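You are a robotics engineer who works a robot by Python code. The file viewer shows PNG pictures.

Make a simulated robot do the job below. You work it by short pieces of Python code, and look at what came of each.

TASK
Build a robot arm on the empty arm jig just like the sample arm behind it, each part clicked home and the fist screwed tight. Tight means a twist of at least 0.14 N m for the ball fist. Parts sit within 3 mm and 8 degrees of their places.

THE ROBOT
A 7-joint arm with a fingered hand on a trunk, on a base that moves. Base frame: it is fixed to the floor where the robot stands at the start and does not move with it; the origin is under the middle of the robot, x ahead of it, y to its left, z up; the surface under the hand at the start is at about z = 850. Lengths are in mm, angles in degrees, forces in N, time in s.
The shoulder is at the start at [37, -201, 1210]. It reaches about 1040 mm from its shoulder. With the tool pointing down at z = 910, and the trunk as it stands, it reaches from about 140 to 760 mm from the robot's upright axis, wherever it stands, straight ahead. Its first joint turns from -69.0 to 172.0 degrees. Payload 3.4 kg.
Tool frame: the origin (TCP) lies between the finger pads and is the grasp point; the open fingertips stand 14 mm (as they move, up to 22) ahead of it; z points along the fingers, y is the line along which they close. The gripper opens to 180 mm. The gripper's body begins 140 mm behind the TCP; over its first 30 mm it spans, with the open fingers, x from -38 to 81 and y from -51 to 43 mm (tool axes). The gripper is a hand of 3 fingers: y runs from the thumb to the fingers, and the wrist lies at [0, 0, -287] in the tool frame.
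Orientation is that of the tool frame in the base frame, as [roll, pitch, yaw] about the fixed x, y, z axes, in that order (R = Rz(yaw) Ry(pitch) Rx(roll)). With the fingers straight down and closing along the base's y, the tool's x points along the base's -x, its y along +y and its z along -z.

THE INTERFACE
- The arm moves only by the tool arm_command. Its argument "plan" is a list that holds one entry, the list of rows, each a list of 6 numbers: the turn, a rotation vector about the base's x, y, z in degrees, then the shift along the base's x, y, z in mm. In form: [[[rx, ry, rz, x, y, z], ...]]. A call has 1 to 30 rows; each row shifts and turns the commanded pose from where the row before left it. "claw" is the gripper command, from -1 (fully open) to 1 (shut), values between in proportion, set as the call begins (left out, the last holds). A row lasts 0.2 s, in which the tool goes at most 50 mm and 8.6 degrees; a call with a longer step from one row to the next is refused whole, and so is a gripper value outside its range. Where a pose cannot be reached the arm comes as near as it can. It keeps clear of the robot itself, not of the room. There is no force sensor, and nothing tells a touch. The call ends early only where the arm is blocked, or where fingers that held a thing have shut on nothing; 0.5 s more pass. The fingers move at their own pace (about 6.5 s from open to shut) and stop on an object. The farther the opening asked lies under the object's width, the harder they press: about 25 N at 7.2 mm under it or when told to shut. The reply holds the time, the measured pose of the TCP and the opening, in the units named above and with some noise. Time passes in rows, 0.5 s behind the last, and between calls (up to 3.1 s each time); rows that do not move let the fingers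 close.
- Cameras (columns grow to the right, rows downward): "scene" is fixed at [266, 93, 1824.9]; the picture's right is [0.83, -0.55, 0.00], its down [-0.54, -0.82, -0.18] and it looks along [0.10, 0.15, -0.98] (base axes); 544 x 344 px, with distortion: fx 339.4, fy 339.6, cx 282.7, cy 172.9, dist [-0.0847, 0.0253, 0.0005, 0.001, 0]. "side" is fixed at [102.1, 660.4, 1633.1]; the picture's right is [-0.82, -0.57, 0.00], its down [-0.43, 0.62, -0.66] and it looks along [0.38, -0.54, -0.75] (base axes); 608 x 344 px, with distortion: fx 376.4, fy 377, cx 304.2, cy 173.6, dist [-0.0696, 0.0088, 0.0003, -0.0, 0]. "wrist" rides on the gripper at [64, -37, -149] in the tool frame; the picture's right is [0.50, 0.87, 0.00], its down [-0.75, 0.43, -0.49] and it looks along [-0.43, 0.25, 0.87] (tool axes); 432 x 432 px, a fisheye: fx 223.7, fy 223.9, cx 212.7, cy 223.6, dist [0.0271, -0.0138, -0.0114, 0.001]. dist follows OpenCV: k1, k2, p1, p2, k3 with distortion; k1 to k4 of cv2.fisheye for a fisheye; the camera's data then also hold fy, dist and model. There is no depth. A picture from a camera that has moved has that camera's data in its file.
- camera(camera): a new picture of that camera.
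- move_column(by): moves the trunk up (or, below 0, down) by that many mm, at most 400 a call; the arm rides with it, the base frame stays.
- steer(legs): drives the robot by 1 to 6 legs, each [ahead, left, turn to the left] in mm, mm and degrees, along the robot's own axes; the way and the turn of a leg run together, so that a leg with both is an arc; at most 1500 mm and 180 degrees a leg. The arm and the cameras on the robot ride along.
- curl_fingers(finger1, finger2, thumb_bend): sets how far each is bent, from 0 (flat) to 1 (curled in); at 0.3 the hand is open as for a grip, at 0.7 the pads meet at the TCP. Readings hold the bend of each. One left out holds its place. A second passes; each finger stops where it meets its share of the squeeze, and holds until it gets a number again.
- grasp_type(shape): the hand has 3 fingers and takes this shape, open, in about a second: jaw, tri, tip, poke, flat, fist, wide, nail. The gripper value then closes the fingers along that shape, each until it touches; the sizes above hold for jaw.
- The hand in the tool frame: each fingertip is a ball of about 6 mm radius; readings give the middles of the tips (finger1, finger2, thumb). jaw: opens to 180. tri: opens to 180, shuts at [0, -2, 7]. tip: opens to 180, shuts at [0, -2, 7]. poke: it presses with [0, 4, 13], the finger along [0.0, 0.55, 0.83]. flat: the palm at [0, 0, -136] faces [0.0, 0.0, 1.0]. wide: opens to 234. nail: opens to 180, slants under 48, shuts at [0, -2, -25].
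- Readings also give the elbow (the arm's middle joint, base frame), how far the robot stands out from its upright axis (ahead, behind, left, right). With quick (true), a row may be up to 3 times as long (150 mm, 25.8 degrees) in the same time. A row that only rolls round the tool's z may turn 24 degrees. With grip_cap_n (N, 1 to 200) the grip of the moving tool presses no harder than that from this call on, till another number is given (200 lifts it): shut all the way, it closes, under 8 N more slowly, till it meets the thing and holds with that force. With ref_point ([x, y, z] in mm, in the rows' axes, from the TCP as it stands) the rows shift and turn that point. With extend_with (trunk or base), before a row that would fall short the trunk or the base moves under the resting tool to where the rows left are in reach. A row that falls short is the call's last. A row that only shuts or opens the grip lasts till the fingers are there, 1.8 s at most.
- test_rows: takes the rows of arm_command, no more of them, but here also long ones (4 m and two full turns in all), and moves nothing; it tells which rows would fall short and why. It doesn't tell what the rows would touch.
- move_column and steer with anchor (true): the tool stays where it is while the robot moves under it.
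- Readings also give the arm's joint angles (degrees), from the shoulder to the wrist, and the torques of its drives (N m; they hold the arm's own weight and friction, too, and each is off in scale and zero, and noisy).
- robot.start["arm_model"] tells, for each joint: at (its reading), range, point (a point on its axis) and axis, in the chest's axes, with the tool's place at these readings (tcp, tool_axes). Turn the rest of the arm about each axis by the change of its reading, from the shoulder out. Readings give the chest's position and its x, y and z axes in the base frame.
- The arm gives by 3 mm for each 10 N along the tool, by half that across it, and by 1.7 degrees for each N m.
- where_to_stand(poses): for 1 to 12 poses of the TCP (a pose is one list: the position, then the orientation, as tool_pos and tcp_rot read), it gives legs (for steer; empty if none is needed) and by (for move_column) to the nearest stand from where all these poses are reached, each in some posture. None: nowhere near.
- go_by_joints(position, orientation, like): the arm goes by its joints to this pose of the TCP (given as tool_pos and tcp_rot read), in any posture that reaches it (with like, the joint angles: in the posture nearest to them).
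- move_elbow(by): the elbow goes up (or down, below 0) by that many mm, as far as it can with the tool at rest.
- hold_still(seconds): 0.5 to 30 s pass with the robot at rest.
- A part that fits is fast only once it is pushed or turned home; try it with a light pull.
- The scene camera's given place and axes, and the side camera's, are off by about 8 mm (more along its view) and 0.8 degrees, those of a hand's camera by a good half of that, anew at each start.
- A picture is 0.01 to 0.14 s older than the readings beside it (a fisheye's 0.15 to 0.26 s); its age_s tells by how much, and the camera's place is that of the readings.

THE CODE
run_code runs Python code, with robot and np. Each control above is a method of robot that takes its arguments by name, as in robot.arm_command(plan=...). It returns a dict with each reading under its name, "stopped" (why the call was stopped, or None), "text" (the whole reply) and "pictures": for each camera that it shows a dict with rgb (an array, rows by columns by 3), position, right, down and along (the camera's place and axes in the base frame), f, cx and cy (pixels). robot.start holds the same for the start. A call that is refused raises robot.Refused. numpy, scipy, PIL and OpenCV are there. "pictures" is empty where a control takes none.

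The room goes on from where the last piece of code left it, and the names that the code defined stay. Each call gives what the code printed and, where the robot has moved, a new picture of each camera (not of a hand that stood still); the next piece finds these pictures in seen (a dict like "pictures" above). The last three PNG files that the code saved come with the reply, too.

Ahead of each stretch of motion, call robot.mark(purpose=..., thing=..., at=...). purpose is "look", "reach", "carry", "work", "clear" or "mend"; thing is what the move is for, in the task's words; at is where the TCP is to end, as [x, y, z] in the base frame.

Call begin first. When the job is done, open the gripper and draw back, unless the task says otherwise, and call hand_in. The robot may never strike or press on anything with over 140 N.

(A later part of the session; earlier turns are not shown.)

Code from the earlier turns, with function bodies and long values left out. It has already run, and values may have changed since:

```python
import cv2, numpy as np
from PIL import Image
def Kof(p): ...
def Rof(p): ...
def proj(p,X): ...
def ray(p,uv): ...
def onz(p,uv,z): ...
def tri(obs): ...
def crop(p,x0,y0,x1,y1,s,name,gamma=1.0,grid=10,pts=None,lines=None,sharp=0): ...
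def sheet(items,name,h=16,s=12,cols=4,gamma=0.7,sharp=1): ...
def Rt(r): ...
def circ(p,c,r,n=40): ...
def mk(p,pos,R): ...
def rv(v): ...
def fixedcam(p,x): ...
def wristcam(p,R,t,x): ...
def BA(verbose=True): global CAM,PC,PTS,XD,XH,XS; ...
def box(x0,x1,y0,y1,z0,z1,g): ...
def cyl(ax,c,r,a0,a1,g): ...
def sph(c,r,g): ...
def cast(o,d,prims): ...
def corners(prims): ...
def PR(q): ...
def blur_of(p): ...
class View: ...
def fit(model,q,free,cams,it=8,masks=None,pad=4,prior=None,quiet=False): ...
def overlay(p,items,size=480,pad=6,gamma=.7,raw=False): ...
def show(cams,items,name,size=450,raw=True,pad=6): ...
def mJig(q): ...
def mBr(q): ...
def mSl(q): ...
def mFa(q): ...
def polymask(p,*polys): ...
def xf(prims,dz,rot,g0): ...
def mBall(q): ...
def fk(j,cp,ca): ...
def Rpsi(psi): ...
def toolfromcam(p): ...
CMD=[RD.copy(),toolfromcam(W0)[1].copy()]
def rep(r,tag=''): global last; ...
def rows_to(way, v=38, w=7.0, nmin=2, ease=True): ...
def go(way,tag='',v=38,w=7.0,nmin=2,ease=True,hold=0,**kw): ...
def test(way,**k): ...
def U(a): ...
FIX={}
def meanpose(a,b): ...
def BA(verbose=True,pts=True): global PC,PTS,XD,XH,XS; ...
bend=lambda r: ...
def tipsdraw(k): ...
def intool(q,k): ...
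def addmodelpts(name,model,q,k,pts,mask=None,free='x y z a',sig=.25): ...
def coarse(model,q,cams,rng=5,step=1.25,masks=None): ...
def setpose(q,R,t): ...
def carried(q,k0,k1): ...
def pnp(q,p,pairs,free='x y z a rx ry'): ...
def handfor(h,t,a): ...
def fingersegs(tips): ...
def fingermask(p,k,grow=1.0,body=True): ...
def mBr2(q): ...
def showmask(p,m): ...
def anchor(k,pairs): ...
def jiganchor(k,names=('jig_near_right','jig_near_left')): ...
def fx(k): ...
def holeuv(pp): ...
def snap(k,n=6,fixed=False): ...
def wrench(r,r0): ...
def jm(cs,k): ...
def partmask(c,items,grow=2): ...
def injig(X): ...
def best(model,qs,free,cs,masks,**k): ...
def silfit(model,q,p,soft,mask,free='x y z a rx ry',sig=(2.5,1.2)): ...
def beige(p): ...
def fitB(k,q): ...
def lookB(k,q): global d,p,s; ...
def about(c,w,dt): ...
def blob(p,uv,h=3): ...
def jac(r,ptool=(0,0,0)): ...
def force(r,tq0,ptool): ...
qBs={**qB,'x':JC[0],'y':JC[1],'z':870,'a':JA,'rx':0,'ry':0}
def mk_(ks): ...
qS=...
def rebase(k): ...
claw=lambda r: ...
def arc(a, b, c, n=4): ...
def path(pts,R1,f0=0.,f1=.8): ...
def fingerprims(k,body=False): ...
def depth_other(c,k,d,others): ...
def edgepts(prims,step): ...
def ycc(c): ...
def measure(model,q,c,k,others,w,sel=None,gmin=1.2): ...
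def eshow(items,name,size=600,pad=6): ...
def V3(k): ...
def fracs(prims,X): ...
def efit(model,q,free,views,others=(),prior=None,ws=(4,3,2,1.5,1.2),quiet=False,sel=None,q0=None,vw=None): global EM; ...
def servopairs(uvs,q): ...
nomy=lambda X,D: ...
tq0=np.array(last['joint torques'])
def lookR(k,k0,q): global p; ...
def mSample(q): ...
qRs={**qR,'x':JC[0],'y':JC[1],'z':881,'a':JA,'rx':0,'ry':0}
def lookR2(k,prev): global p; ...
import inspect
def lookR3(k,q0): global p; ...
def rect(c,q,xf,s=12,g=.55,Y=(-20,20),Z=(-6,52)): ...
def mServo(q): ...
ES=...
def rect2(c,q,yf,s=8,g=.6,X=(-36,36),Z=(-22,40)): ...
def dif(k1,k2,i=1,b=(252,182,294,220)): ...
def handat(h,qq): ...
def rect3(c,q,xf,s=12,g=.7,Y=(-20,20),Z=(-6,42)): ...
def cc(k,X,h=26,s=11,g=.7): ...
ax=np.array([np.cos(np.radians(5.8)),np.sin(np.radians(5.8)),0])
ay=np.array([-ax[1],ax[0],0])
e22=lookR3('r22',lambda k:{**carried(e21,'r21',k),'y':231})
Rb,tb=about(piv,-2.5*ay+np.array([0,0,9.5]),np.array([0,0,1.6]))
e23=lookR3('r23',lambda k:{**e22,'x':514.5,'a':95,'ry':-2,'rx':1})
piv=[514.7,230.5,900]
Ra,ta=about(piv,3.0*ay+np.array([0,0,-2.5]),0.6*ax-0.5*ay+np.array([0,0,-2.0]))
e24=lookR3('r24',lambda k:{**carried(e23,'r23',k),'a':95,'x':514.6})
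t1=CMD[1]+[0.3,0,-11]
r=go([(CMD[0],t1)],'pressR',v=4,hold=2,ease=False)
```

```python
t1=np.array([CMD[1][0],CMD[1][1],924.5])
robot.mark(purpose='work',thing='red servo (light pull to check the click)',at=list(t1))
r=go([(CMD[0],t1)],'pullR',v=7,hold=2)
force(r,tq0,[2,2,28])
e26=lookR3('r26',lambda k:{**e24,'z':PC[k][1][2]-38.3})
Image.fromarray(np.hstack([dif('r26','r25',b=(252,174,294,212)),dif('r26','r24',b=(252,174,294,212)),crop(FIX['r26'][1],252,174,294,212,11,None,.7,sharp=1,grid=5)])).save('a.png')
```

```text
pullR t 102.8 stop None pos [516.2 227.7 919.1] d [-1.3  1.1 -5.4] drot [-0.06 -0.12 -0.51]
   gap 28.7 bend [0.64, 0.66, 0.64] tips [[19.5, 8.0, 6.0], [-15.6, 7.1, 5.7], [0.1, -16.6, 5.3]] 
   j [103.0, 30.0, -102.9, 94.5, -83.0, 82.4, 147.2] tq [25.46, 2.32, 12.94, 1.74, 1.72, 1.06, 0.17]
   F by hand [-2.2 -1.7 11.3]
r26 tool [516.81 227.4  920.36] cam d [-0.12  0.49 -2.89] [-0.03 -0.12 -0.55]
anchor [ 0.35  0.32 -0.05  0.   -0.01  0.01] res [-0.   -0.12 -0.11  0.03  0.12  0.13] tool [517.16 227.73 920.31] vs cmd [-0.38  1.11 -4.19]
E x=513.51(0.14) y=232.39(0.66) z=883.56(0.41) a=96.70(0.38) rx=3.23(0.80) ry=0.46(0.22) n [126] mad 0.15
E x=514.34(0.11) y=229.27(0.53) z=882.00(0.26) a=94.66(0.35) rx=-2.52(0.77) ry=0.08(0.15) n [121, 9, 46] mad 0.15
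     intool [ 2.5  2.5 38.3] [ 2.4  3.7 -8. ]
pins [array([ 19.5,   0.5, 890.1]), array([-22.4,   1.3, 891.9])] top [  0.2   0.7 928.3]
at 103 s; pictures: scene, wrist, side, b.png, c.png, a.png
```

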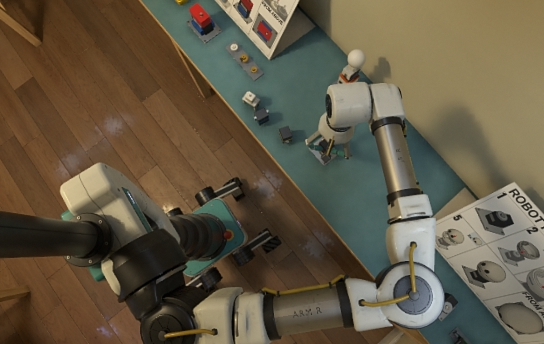

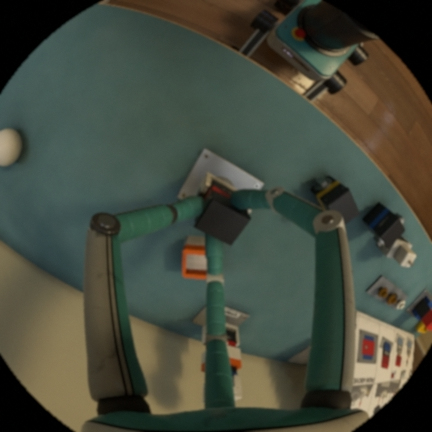

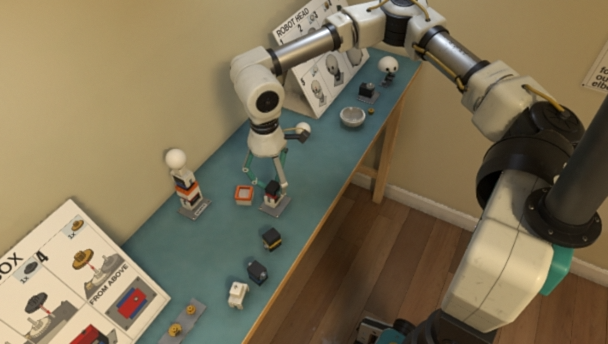

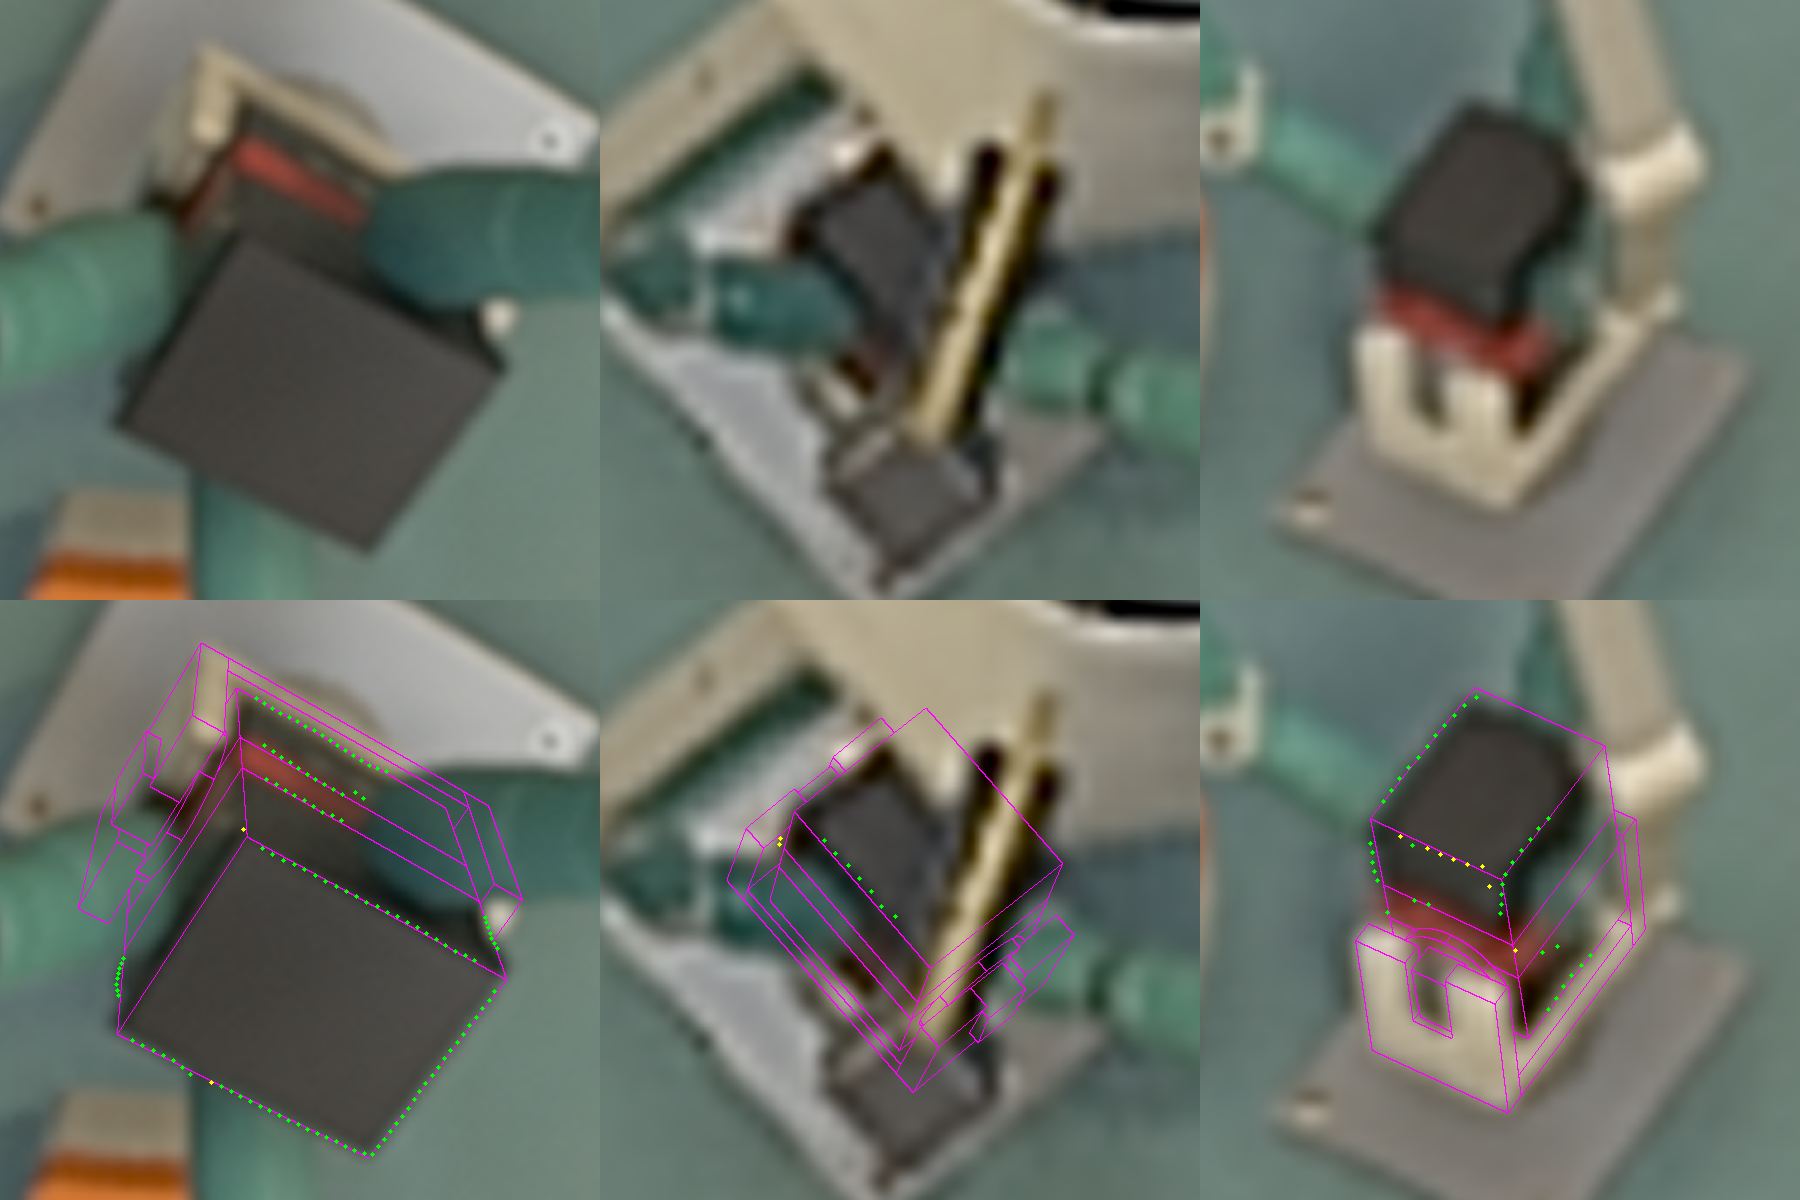

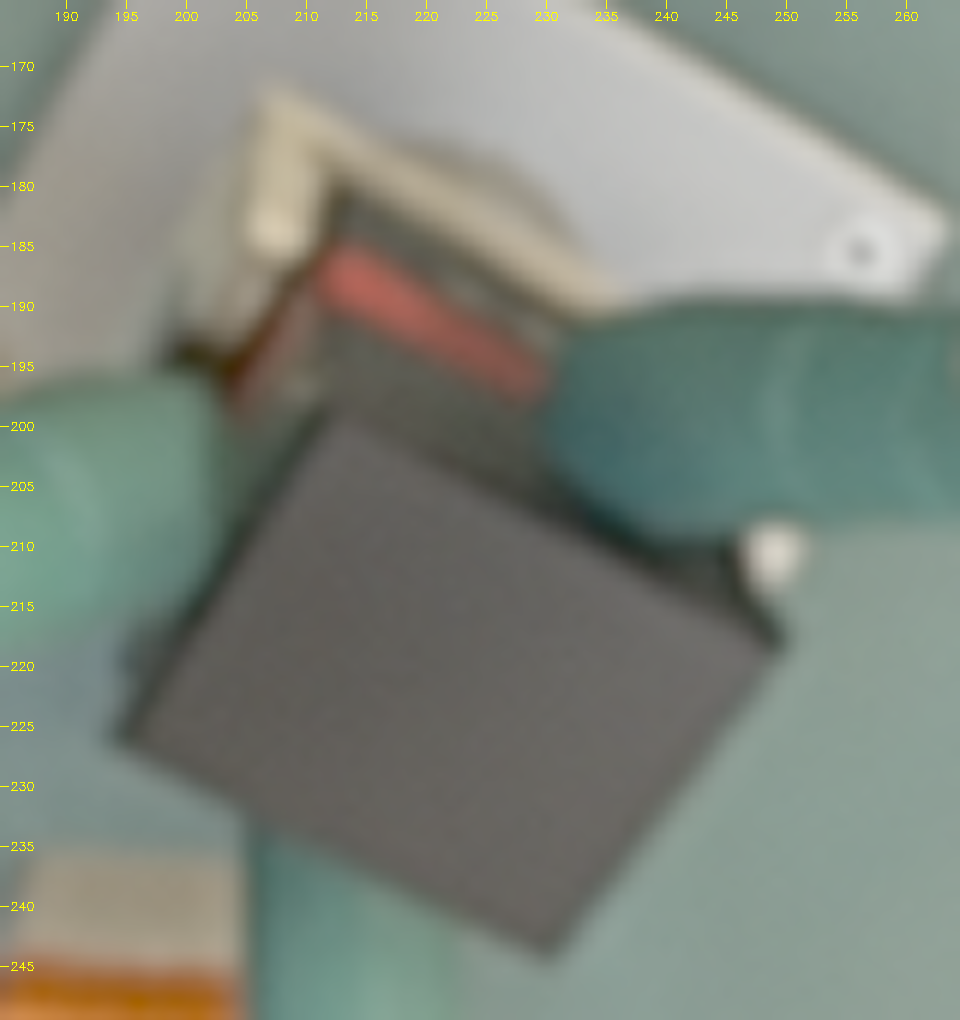

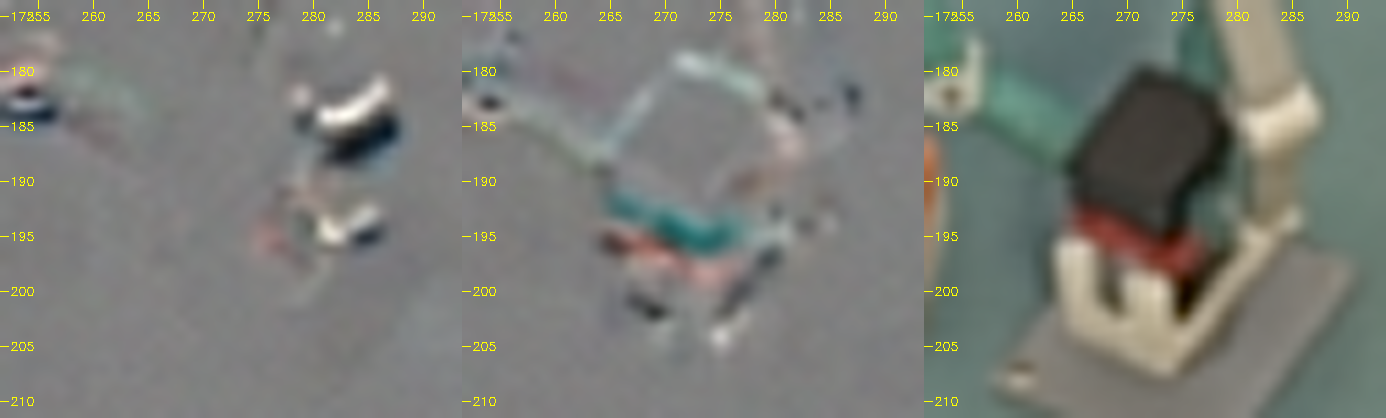

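```python
print({k:round(float(v),2) for k,v in qS.items()})
for k in ['r1','r2','w22','r11','r16']:
    print(k,end=' ');efit(mSl,qS,'x y a',[(CAM[k],k)],ws=(3,2,1.5,1.2),others=[(mServo,ES[k])] if k in ES else [])
x0,y0=CMD[1][:2]
way=[(CMD[0],[x0,y0,920.5]),(CMD[0],[x0,y0,920.6]),(Rpsi(8),[x0,y0+1,932]),(Rpsi(24),[x0+6,y0+3,952]),(Rpsi(56),[545,241,960]),(Rpsi(88),[575,254,953]),(Rpsi(113),[590,260,930]),(Rpsi(121),[592.5,261.5,892])]
rows=rows_to(way,38,8.3,1,False);print(len(rows));print(np.round(rows,1))
print(robot.test_rows(plan=[rows])['text'])
```

```text
{'x': 592.15, 'y': 261.34, 'z': 850.0, 'a': 121.0, 'L': 40.5, 'W': 41.0, 'H': 27.2, 'l': 34.22, 'w': 28.8, 'hr': 19.09, 'e': 0.0, 'fz': 19.0}
r1 E x=592.24(0.07) y=262.52(0.06) a=120.68(0.23) n [224] mad 0.28
r2 E x=592.64(0.07) y=262.68(0.06) a=120.86(0.22) n [219] mad 0.25
w22 E x=592.46(0.06) y=260.92(0.09) a=121.47(0.22) n [272] mad 0.19
r11 E x=592.24(0.08) y=260.73(0.08) a=120.87(0.38) n [189] mad 0.17
r16 E x=592.24(0.06) y=261.11(0.07) a=121.72(0.25) n [223] mad 0.11
15
[[  1.1  -0.1   6.1   1.6   1.5  13. ]
 [  0.    0.    7.8   2.9   1.    9.7]
 [  0.    0.    7.8   4.1   1.9   5.8]
 [  0.    0.    7.8   5.2   2.8   1.9]
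 [  0.    0.    7.8   5.2   2.8   1.9]
 [  0.    0.    7.8   5.2   2.8   1.9]
 [  0.    0.    7.8   6.    2.9   0.5]
 [  0.    0.    7.8   7.3   3.2  -1.7]
 [  0.    0.    7.8   7.3   3.2  -1.7]
 [  0.    0.    7.8   7.3   3.2  -1.7]
 [  0.    0.    7.8   6.6   2.8  -3.2]
 [  0.    0.    7.8   4.7   1.9  -7.2]
 [  0.    0.    7.8   4.7   1.9  -7.2]
 [  0.    0.    7.8   4.5   1.8  -9.1]
 [  0.    0.    7.5   2.3   1.4 -35.5]]
every row is in reach
fingertips at the last pose, as now bent (base frame): [[595.0, 242.0, 886.0], [578.0, 273.0, 886.0], [606.0, 271.0, 887.0]]
at 103 s; pictures: scene, wrist, side
```

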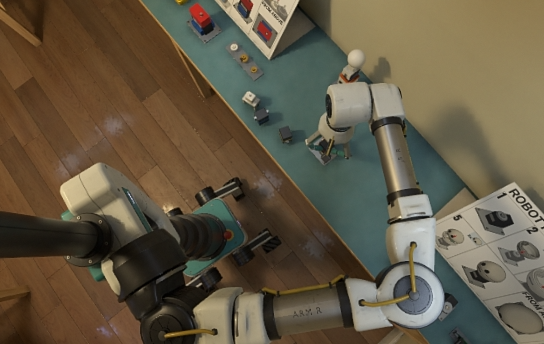

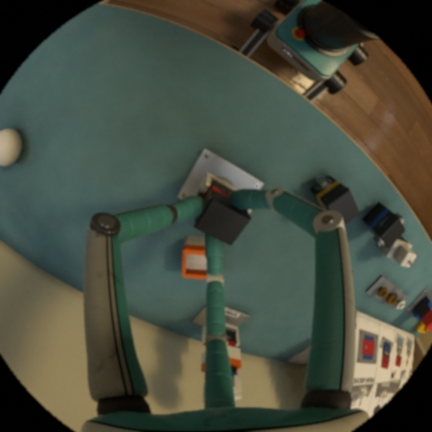

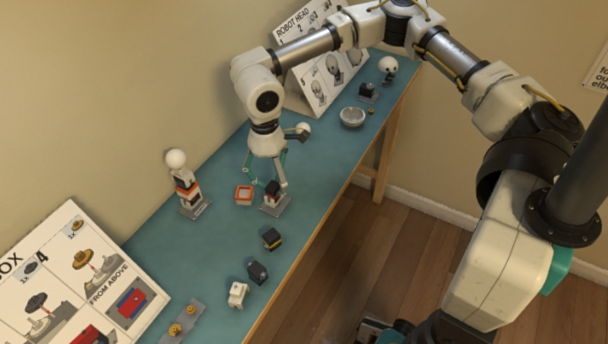

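```python
robot.mark(purpose='clear',thing='red servo',at=[x0,y0,920])
r=go([(CMD[0],[x0,y0,920])],'relR',v=5,hold=1,claw=claw(37))
assert r['finger_gap']>38
robot.mark(purpose='reach',thing='sleeve',at=[592.5,261.5,867])
way=[(Rpsi(8),[x0,y0+1,934]),(Rpsi(22),[x0+5,y0+3,952]),(Rpsi(56),[545,241,960]),(Rpsi(88),[575,254,953]),(Rpsi(113),[590,260,930]),(Rpsi(121),[592.5,261.5,893])]
r=go(way,'toS',v=30,w=8.4,hold=2)
snap('s1',fixed=True);crop(CAM['s1'],0,0,432,432,2.5,'a.png',.7,grid=20,pts=[proj(CAM['s1'],PTS[n])[0] for n in PTS if n.startswith('jig')])
print([n for n in PTS])
```

```text
relR t 104.3 stop None pos [517.1 226.7 921. ] d [-0.4  0.1  1. ] drot [-0.05 -0.22 -0.31]
   gap 61.5 bend [0.57, 0.56, 0.56] tips [[31.2, 17.7, 7.0], [-32.2, 17.7, 6.7], [0.4, -35.6, 6.9]] 
   j [102.9, 30.0, -102.8, 94.3, -83.0, 82.5, 146.8] tq [20.51, 1.34, 9.26, 0.76, 0.62, 0.16, 0.29]
toS t 108.2 stop None pos [592.4 261.8 893.2] d [-0.1  0.3  0.2] drot [-0.12  0.39 -0.4 ]
   gap 60.6 bend [0.57, 0.56, 0.57] tips [[31.2, 17.7, 7.0], [-32.7, 18.9, 8.2], [0.3, -36.3, 7.7]] 
   j [95.5, 21.4, -98.2, 75.2, -86.1, 83.7, 22.6] tq [22.95, 2.57, 9.43, 1.88, 0.52, 0.07, 0.33]
s1 tool [592.25 262.51 893.27] cam d [-0.39  1.72  0.35] [-0.11  0.45 -0.26]
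['jig_far_right', 'jig_near_right', 'jig_near_left', 'jig_far_left', 'ball', 'sball', 'stud', 'redtop', 'bluetop', 'yeltop', 'sleevetop', 's_scr_nl', 's_scr_nr', 'button', 'nut', 'sign1', 'bowl', 'bowlhole', 'gear', 'mat1', 'mat2', 'sign2', 'br0', 'br1', 'br2', 'br3', 'br4', 'bs0', 'bs1', 'bs2', 'bs3', 'bs4']
at 108 s; pictures: scene, wrist, side, a.png
```

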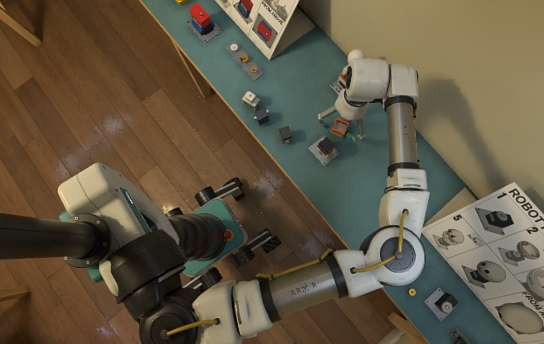

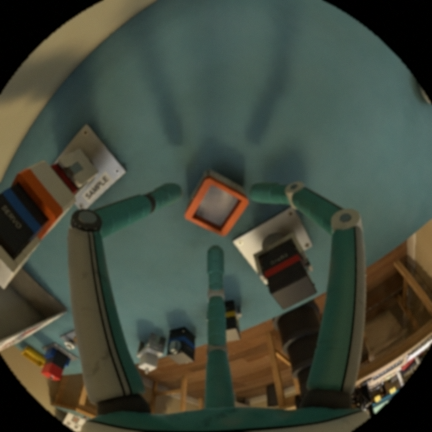

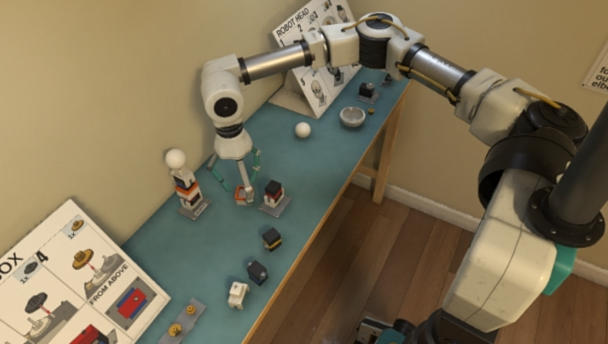

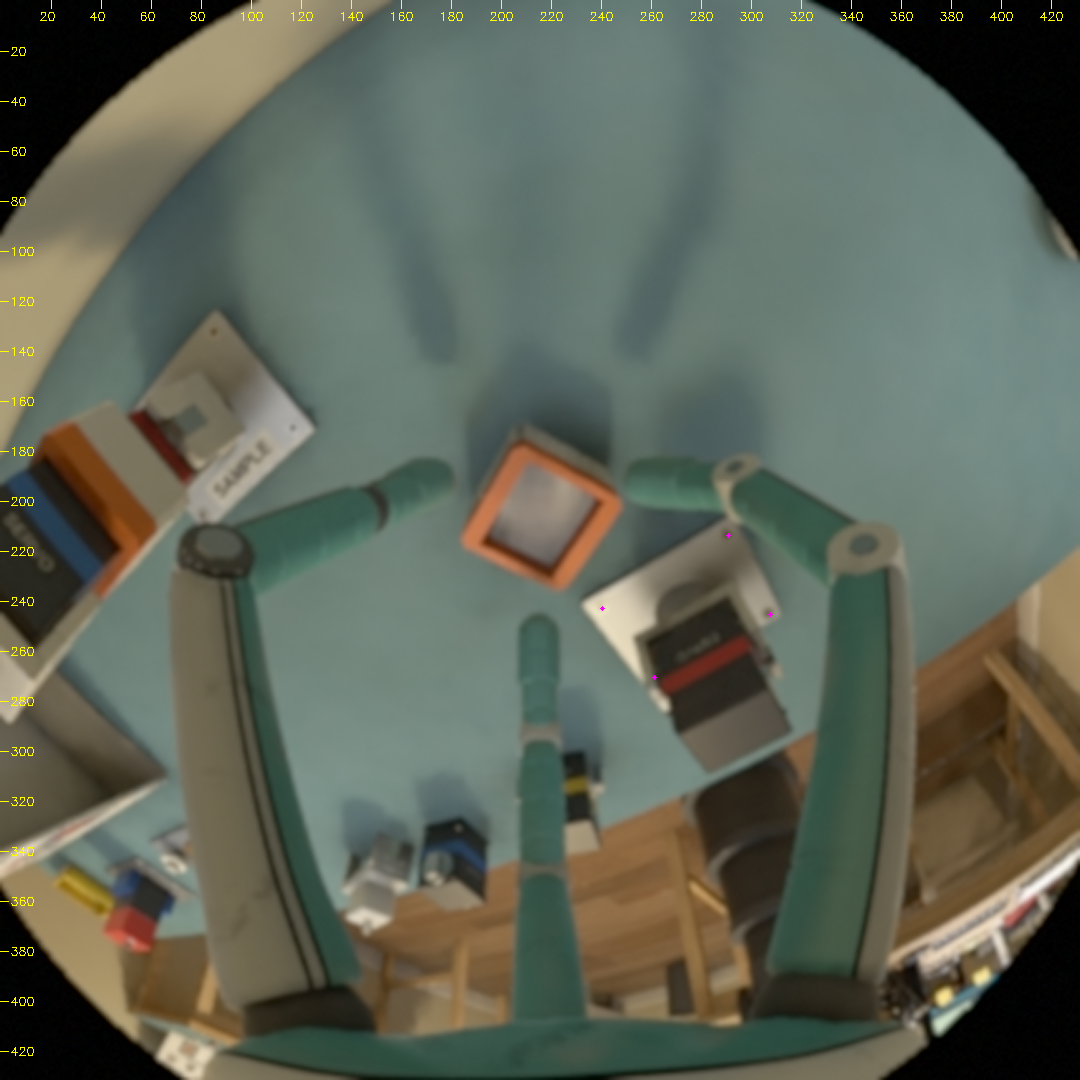

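```python
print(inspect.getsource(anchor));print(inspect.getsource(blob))
raw=dict(CAM['s1'])
p=jiganchor('s1',('jig_far_right','jig_near_right','s_scr_nl'))
qRf={**qRs,'z':881,'rx':0,'ry':0}
a=efit(mServo,qRf,'x y z a',[(CAM['s1'],'s1')],ws=(3,2,1.5,1.2),others=[(mBr,qBs)])
s_,d_=fx('s1')
a=efit(mServo,qRf,'x y z a',[(s_,'s1'),(d_,'s1')],ws=(3,2,1.5,1.2),others=[(mBr,qBs)])
a=efit(mServo,qRf,'x y z a L W H',V3('s1'),ws=(3,2,1.5,1.2),others=[(mBr,qBs)]);eshow([(mServo,a),(mBr,qBs)],'a.png')
s1=efit(mSl,qS,'x y a',[(CAM['s1'],'s1')],ws=(3,2,1.5,1.2))
s1=efit(mSl,s1,'x y a L W H l w e hr',V3('s1'),ws=(2,1.5,1.2));eshow([(mSl,s1)],'b.png')
crop(p,0,110,140,290,7,'c.png',.6,sharp=1)
```

```text
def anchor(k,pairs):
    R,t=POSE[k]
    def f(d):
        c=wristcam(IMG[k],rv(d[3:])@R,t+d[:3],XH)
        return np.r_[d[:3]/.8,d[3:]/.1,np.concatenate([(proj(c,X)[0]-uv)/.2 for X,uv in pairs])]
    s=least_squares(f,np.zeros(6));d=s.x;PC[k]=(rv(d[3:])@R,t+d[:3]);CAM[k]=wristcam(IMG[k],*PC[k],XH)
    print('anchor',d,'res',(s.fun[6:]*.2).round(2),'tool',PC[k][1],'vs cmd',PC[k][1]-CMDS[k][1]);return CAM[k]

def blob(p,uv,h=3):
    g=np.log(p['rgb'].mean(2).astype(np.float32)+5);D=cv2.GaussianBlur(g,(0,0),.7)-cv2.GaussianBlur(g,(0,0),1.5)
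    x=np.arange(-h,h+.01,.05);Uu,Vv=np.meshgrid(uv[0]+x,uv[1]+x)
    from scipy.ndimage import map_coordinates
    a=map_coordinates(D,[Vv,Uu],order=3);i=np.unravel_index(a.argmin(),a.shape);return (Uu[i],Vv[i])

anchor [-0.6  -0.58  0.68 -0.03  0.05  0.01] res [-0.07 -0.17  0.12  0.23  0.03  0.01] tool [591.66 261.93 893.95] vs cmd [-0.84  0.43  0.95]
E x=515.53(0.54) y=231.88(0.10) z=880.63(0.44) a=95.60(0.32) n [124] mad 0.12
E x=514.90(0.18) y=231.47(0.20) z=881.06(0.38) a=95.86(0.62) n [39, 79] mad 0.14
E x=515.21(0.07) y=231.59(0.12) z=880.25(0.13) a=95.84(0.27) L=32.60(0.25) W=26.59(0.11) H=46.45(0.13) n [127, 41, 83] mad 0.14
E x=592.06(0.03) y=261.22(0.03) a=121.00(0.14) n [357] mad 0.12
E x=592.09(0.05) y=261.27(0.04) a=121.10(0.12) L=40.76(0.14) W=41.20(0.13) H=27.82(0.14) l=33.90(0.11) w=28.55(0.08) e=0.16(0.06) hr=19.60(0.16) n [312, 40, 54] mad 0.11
at 108 s; pictures: a.png, b.png, c.png
```

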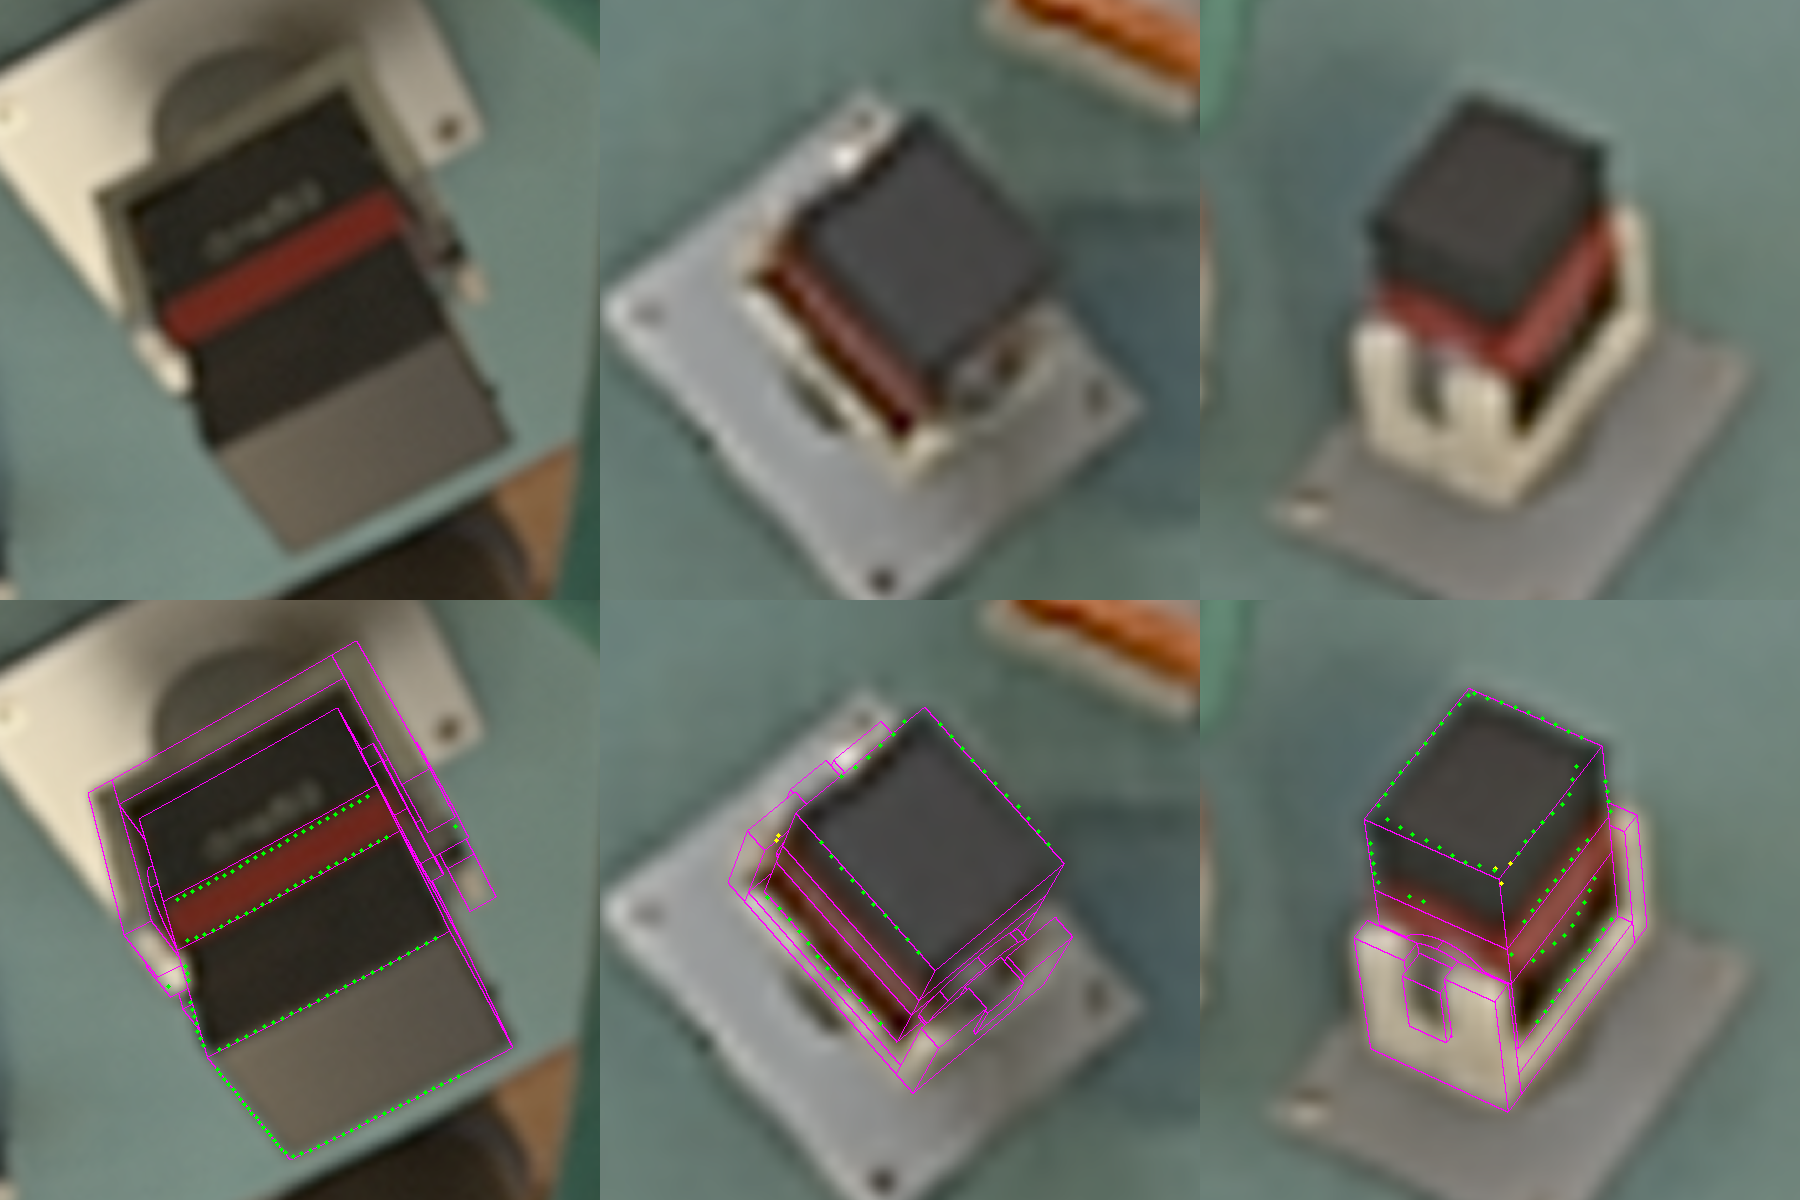

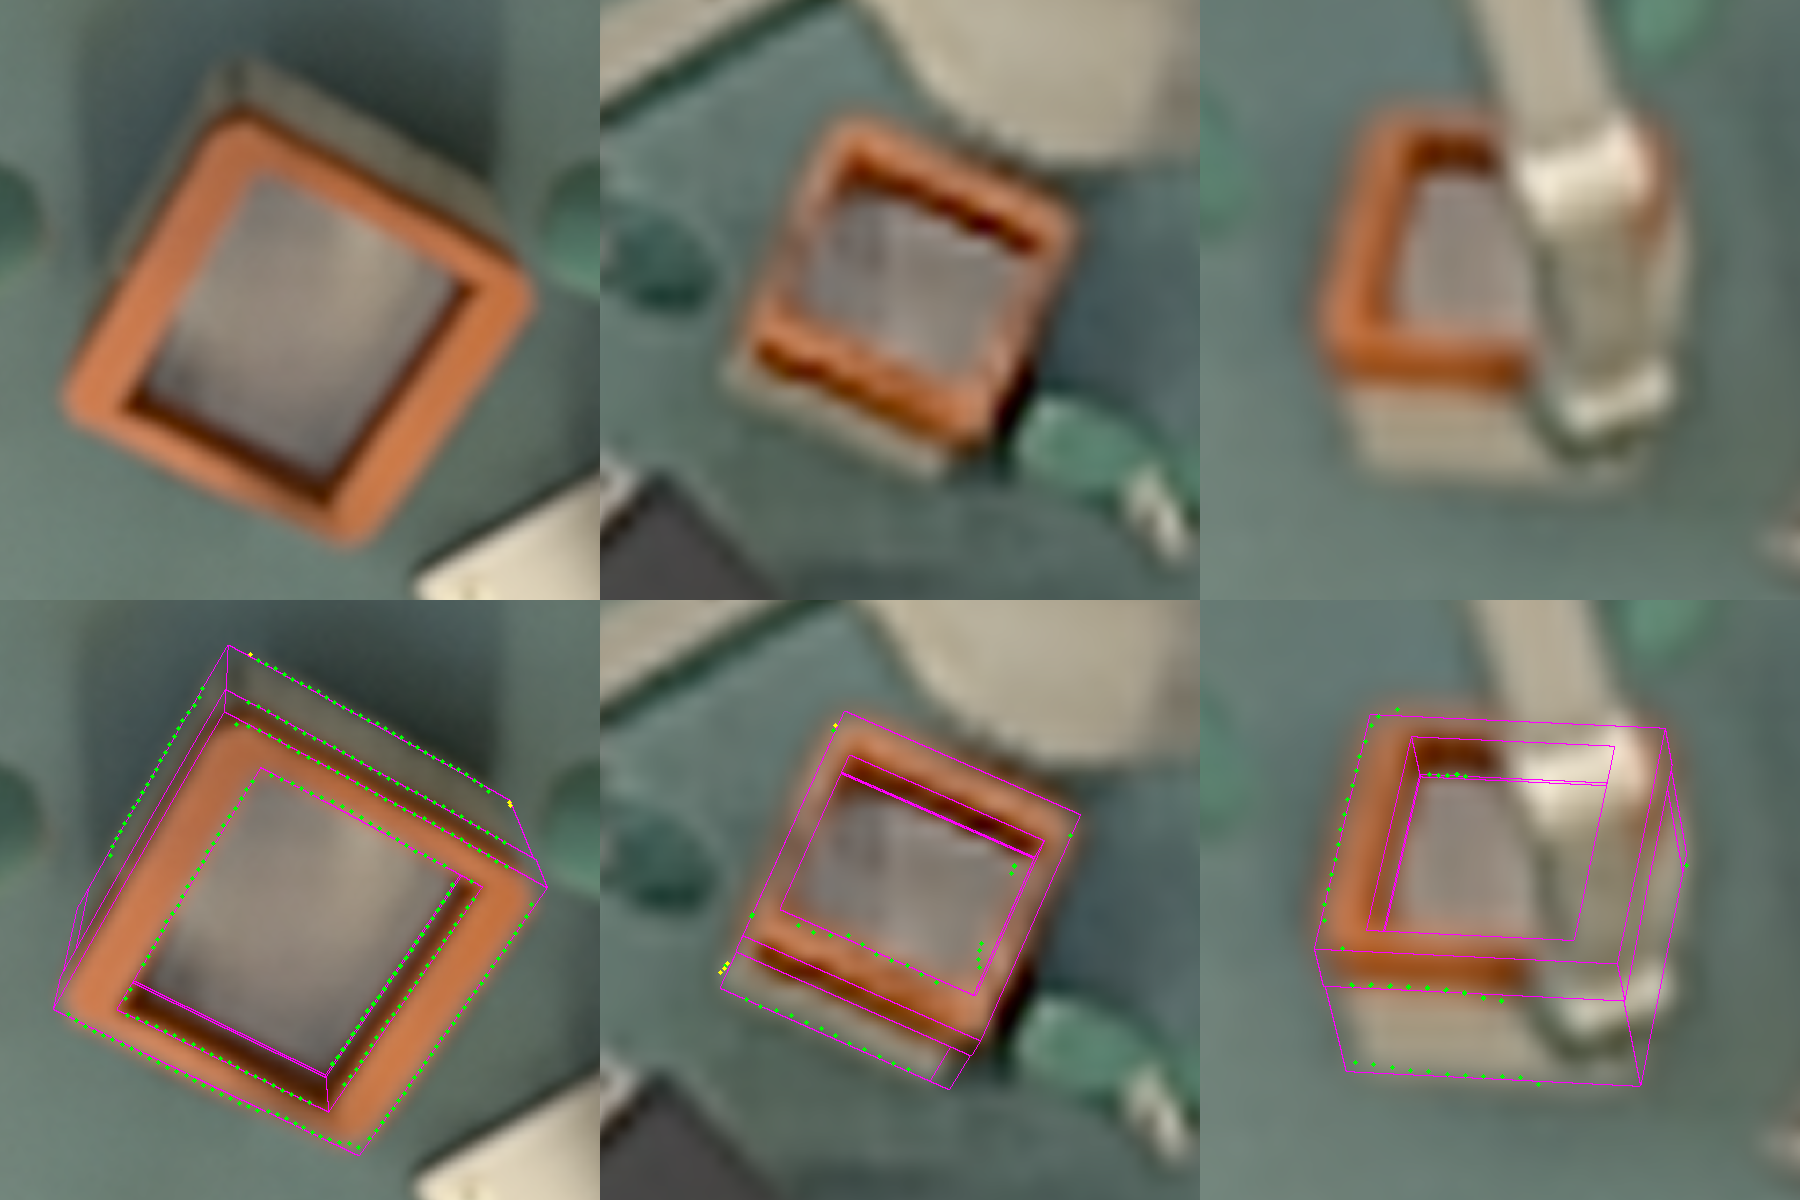

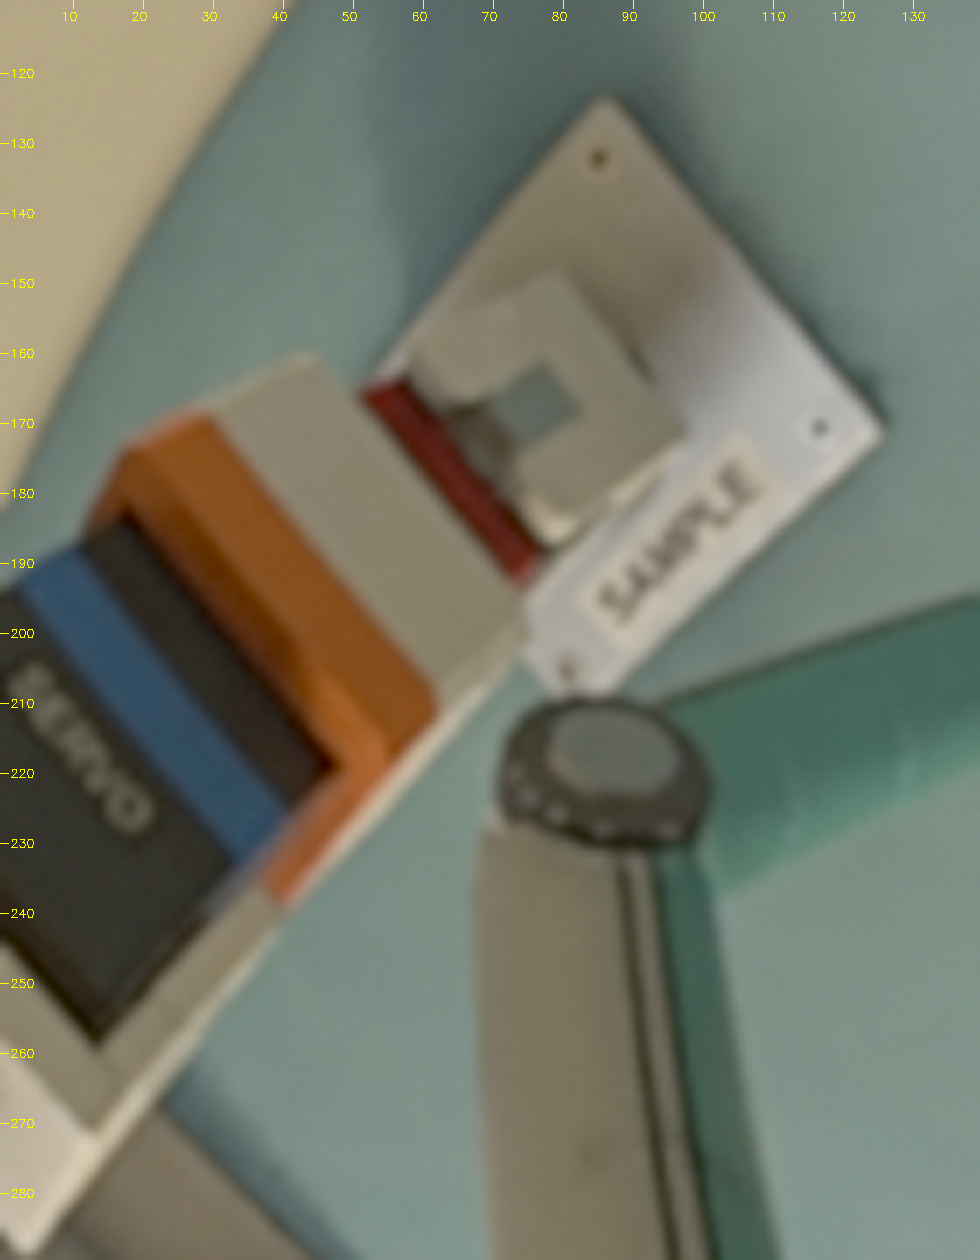

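```python
qRf={**qRs,'x':515.2,'y':231.5,'z':880.3,'a':95.8,'rx':0,'ry':0,'L':32.5,'W':26.6,'H':46.4}
qS=dict(s1);rebase('s1')
robot.mark(purpose='reach',thing='sleeve',at=[592.1,261.3,868])
r=go([(Rpsi(121.3),[592.1,261.3,868])],'downS',v=22,claw=claw(34))
r=go([(CMD[0],CMD[1])],'gripS',nmin=1,hold=0,claw=1,grip_cap_n=20)
snap('s2',fixed=True);p=jiganchor('s2',('jig_far_right','jig_near_right','s_scr_nl'))
s2=efit(mSl,qS,'x y z a rx ry',[(CAM['s2'],'s2')],ws=(3,2,1.5,1.2));eshow([(mSl,s2)],'b.png');print(intool(s2,'s2')[0])
```

```text
downS t 109.3 stop None pos [593.1 263.  867.9] d [ 1.   1.7 -0.1] drot [-0.31 -0.07 -0.3 ]
   gap 53.7 bend [0.57, 0.58, 0.58] tips [[29.0, 16.9, 7.7], [-28.5, 16.7, 7.4], [-0.4, -34.3, 8.0]] 
   j [93.6, 21.1, -99.1, 75.0, -87.8, 81.7, 22.4] tq [22.74, 1.73, 9.25, 1.5, 0.6, 0.06, 0.24]
gripS t 110.8 stop None pos [593.1 263.  867.9] d [ 1.   1.7 -0.1] drot [-0.31 -0.07 -0.3 ]
   gap 40.0 bend [0.61, 0.61, 0.62] tips [[23.9, 13.2, 7.1], [-23.2, 13.2, 7.6], [0.1, -21.5, 4.6]] 
   j [93.6, 21.2, -99.1, 75.0, -87.8, 81.7, 22.4] tq [23.53, 2.26, 9.57, 1.72, 0.6, 0.17, 0.25]
s2 tool [592.91 262.76 867.47] cam d [ 0.61  1.22 -0.96] [-0.19 -0.04 -0.14]
anchor [-0.47 -1.2  -0.45 -0.07  0.09  0.01] res [-0.19 -0.21  0.22  0.28  0.12 -0.05] tool [592.43 261.55 867.02] vs cmd [ 0.33  0.25 -0.98]
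E x=594.15(0.25) y=261.85(0.16) z=852.30(0.23) a=122.40(0.29) rx=0.03(0.38) ry=-0.24(0.53) n [179] mad 0.11
[ 0.56 -1.67 14.72]
at 111 s; pictures: scene, wrist, side, b.png
```

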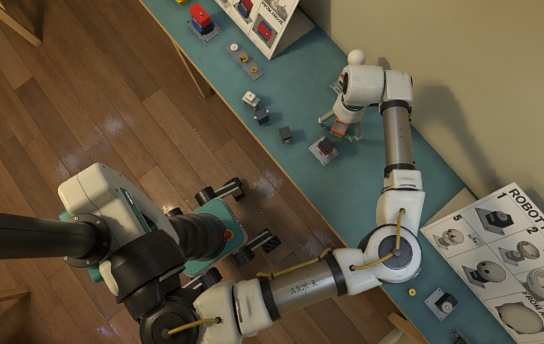

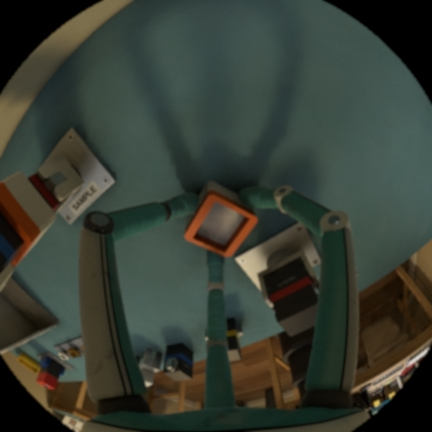

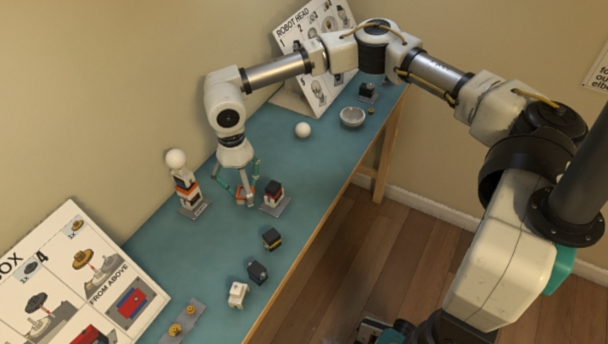

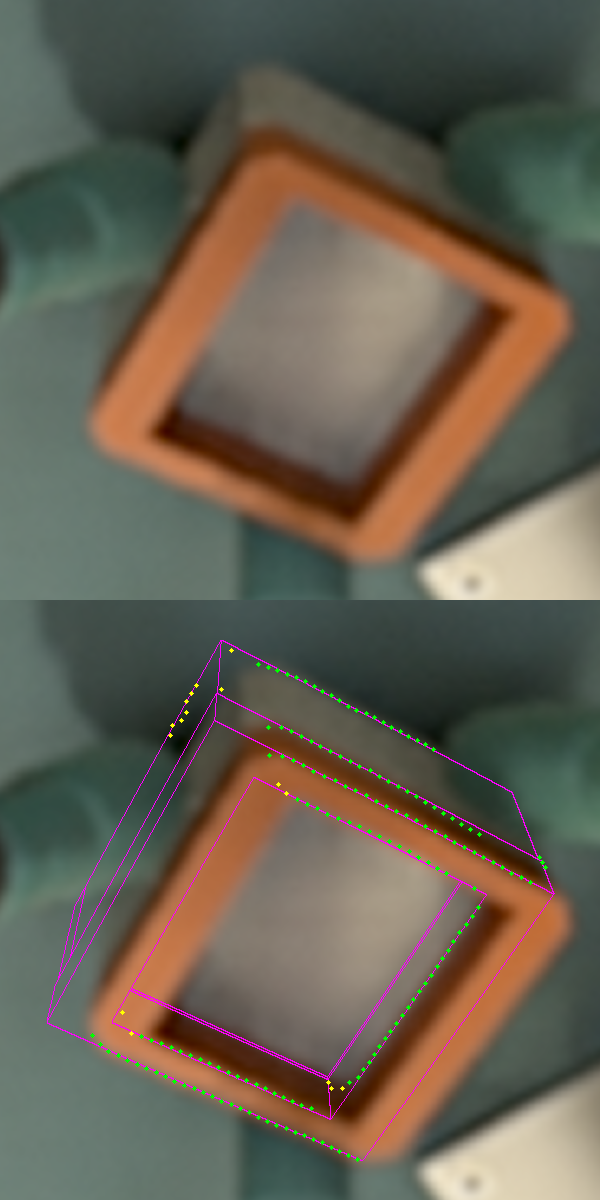

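```python
def mfit(model,q0,free,views,offs=((0,0,0),(2,0,0),(-2,0,0),(0,2,0),(0,-2,0)),ws=(3,2,1.5,1.2),**kw):
    best=None
    for o in offs:
        try: e=efit(model,{**q0,'x':q0['x']+o[0],'y':q0['y']+o[1],'z':q0['z']+o[2]},free,views,ws=ws,quiet=True,**kw)
        except Exception as ex: continue
        R,t=PR(e);sc=sum((wt*np.exp(-(((proj(c,X@R.T+t)-uv)*nm).sum(1)/.4)**2)).sum() for c,(X,uv,nm,wt) in EM)
        if best is None or sc>best[0]:best=(sc,e)
    print('score %.0f'%best[0],end=' ');return efit(model,best[1],free,views,ws=(1.5,1.2),**kw)
d=PC['s2'][0][:,1]*2.5
s2=mfit(mSl,{**qS,'x':qS['x']+d[0],'y':qS['y']+d[1],'z':851},'x y z a rx ry',[(CAM['s2'],'s2')]);eshow([(mSl,s2)],'b.png');print(intool(s2,'s2')[0])
```

```text
score 227 E x=591.26(0.14) y=260.42(0.09) z=851.66(0.17) a=121.29(0.13) rx=1.66(0.17) ry=-2.53(0.18) n [282] mad 0.10
[ 0.29  1.53 15.37]
at 111 s; pictures: b.png
```

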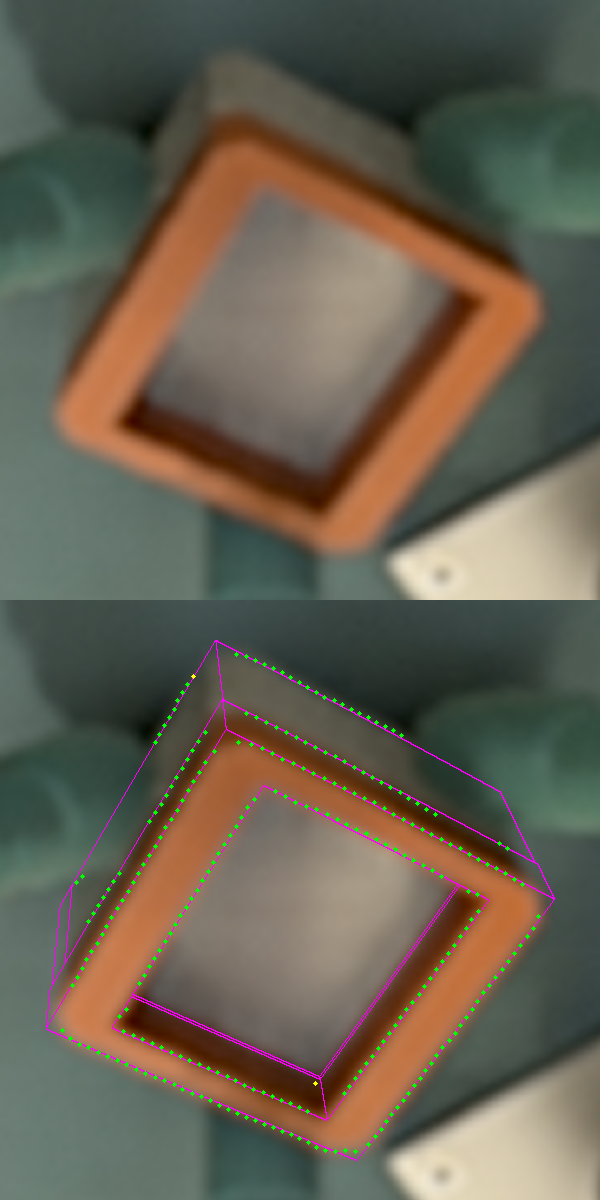

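```python
hS=intool(s2,'s2');JC2=np.array([515.2,231.5])
R1,t1=handfor(hS,[*JC2,932.5],185.8);print(t1)
p0=CMD[1].copy()
pts=[p0+[0,0,35]]+arc(p0+[0,0,35],[p0[0],p0[1],968],[556,247,968],4)+arc([556,247,968],[t1[0],t1[1],968],t1,4)
way=path(pts,R1,0.04,.92);test(way)
robot.mark(purpose='carry',thing='sleeve',at=[t1[0],t1[1],928])
r=go(way,'carryS',v=28,w=8,hold=2)
snap('s3',fixed=True);tq0=np.array(r['joint torques'])
crop(CAM['s3'],150,130,290,270,8,'a.png',.6,grid=10,sharp=1,pts=[proj(CAM['s3'],PTS[n])[0] for n in PTS if n.startswith('jig')])
```

```text
[514.58 233.85 947.76]
every row is in reach
fingertips at the last pose, as now bent (base frame): [[540.0, 223.0, 941.0], [492.0, 218.0, 940.0], [513.0, 255.0, 940.0]]
carryS t 114.0 stop None pos [514.4 234.  945.9] d [-0.2  0.2 -1.9] drot [ 0.23 -0.01 -0.42]
   gap 39.8 bend [0.61, 0.61, 0.62] tips [[23.9, 15.1, 7.1], [-24.3, 14.3, 6.9], [0.7, -20.3, 6.0]] 
   j [101.7, 28.6, -96.7, 94.1, -85.0, 89.4, -30.3] tq [20.79, 2.23, 9.79, 1.21, 0.65, 0.22, 0.28]
s3 tool [514.65 234.19 946.5 ] cam d [ 0.33  0.54 -0.66] [ 0.29  0.05 -0.41]
at 114 s; pictures: scene, wrist, side, a.png
```

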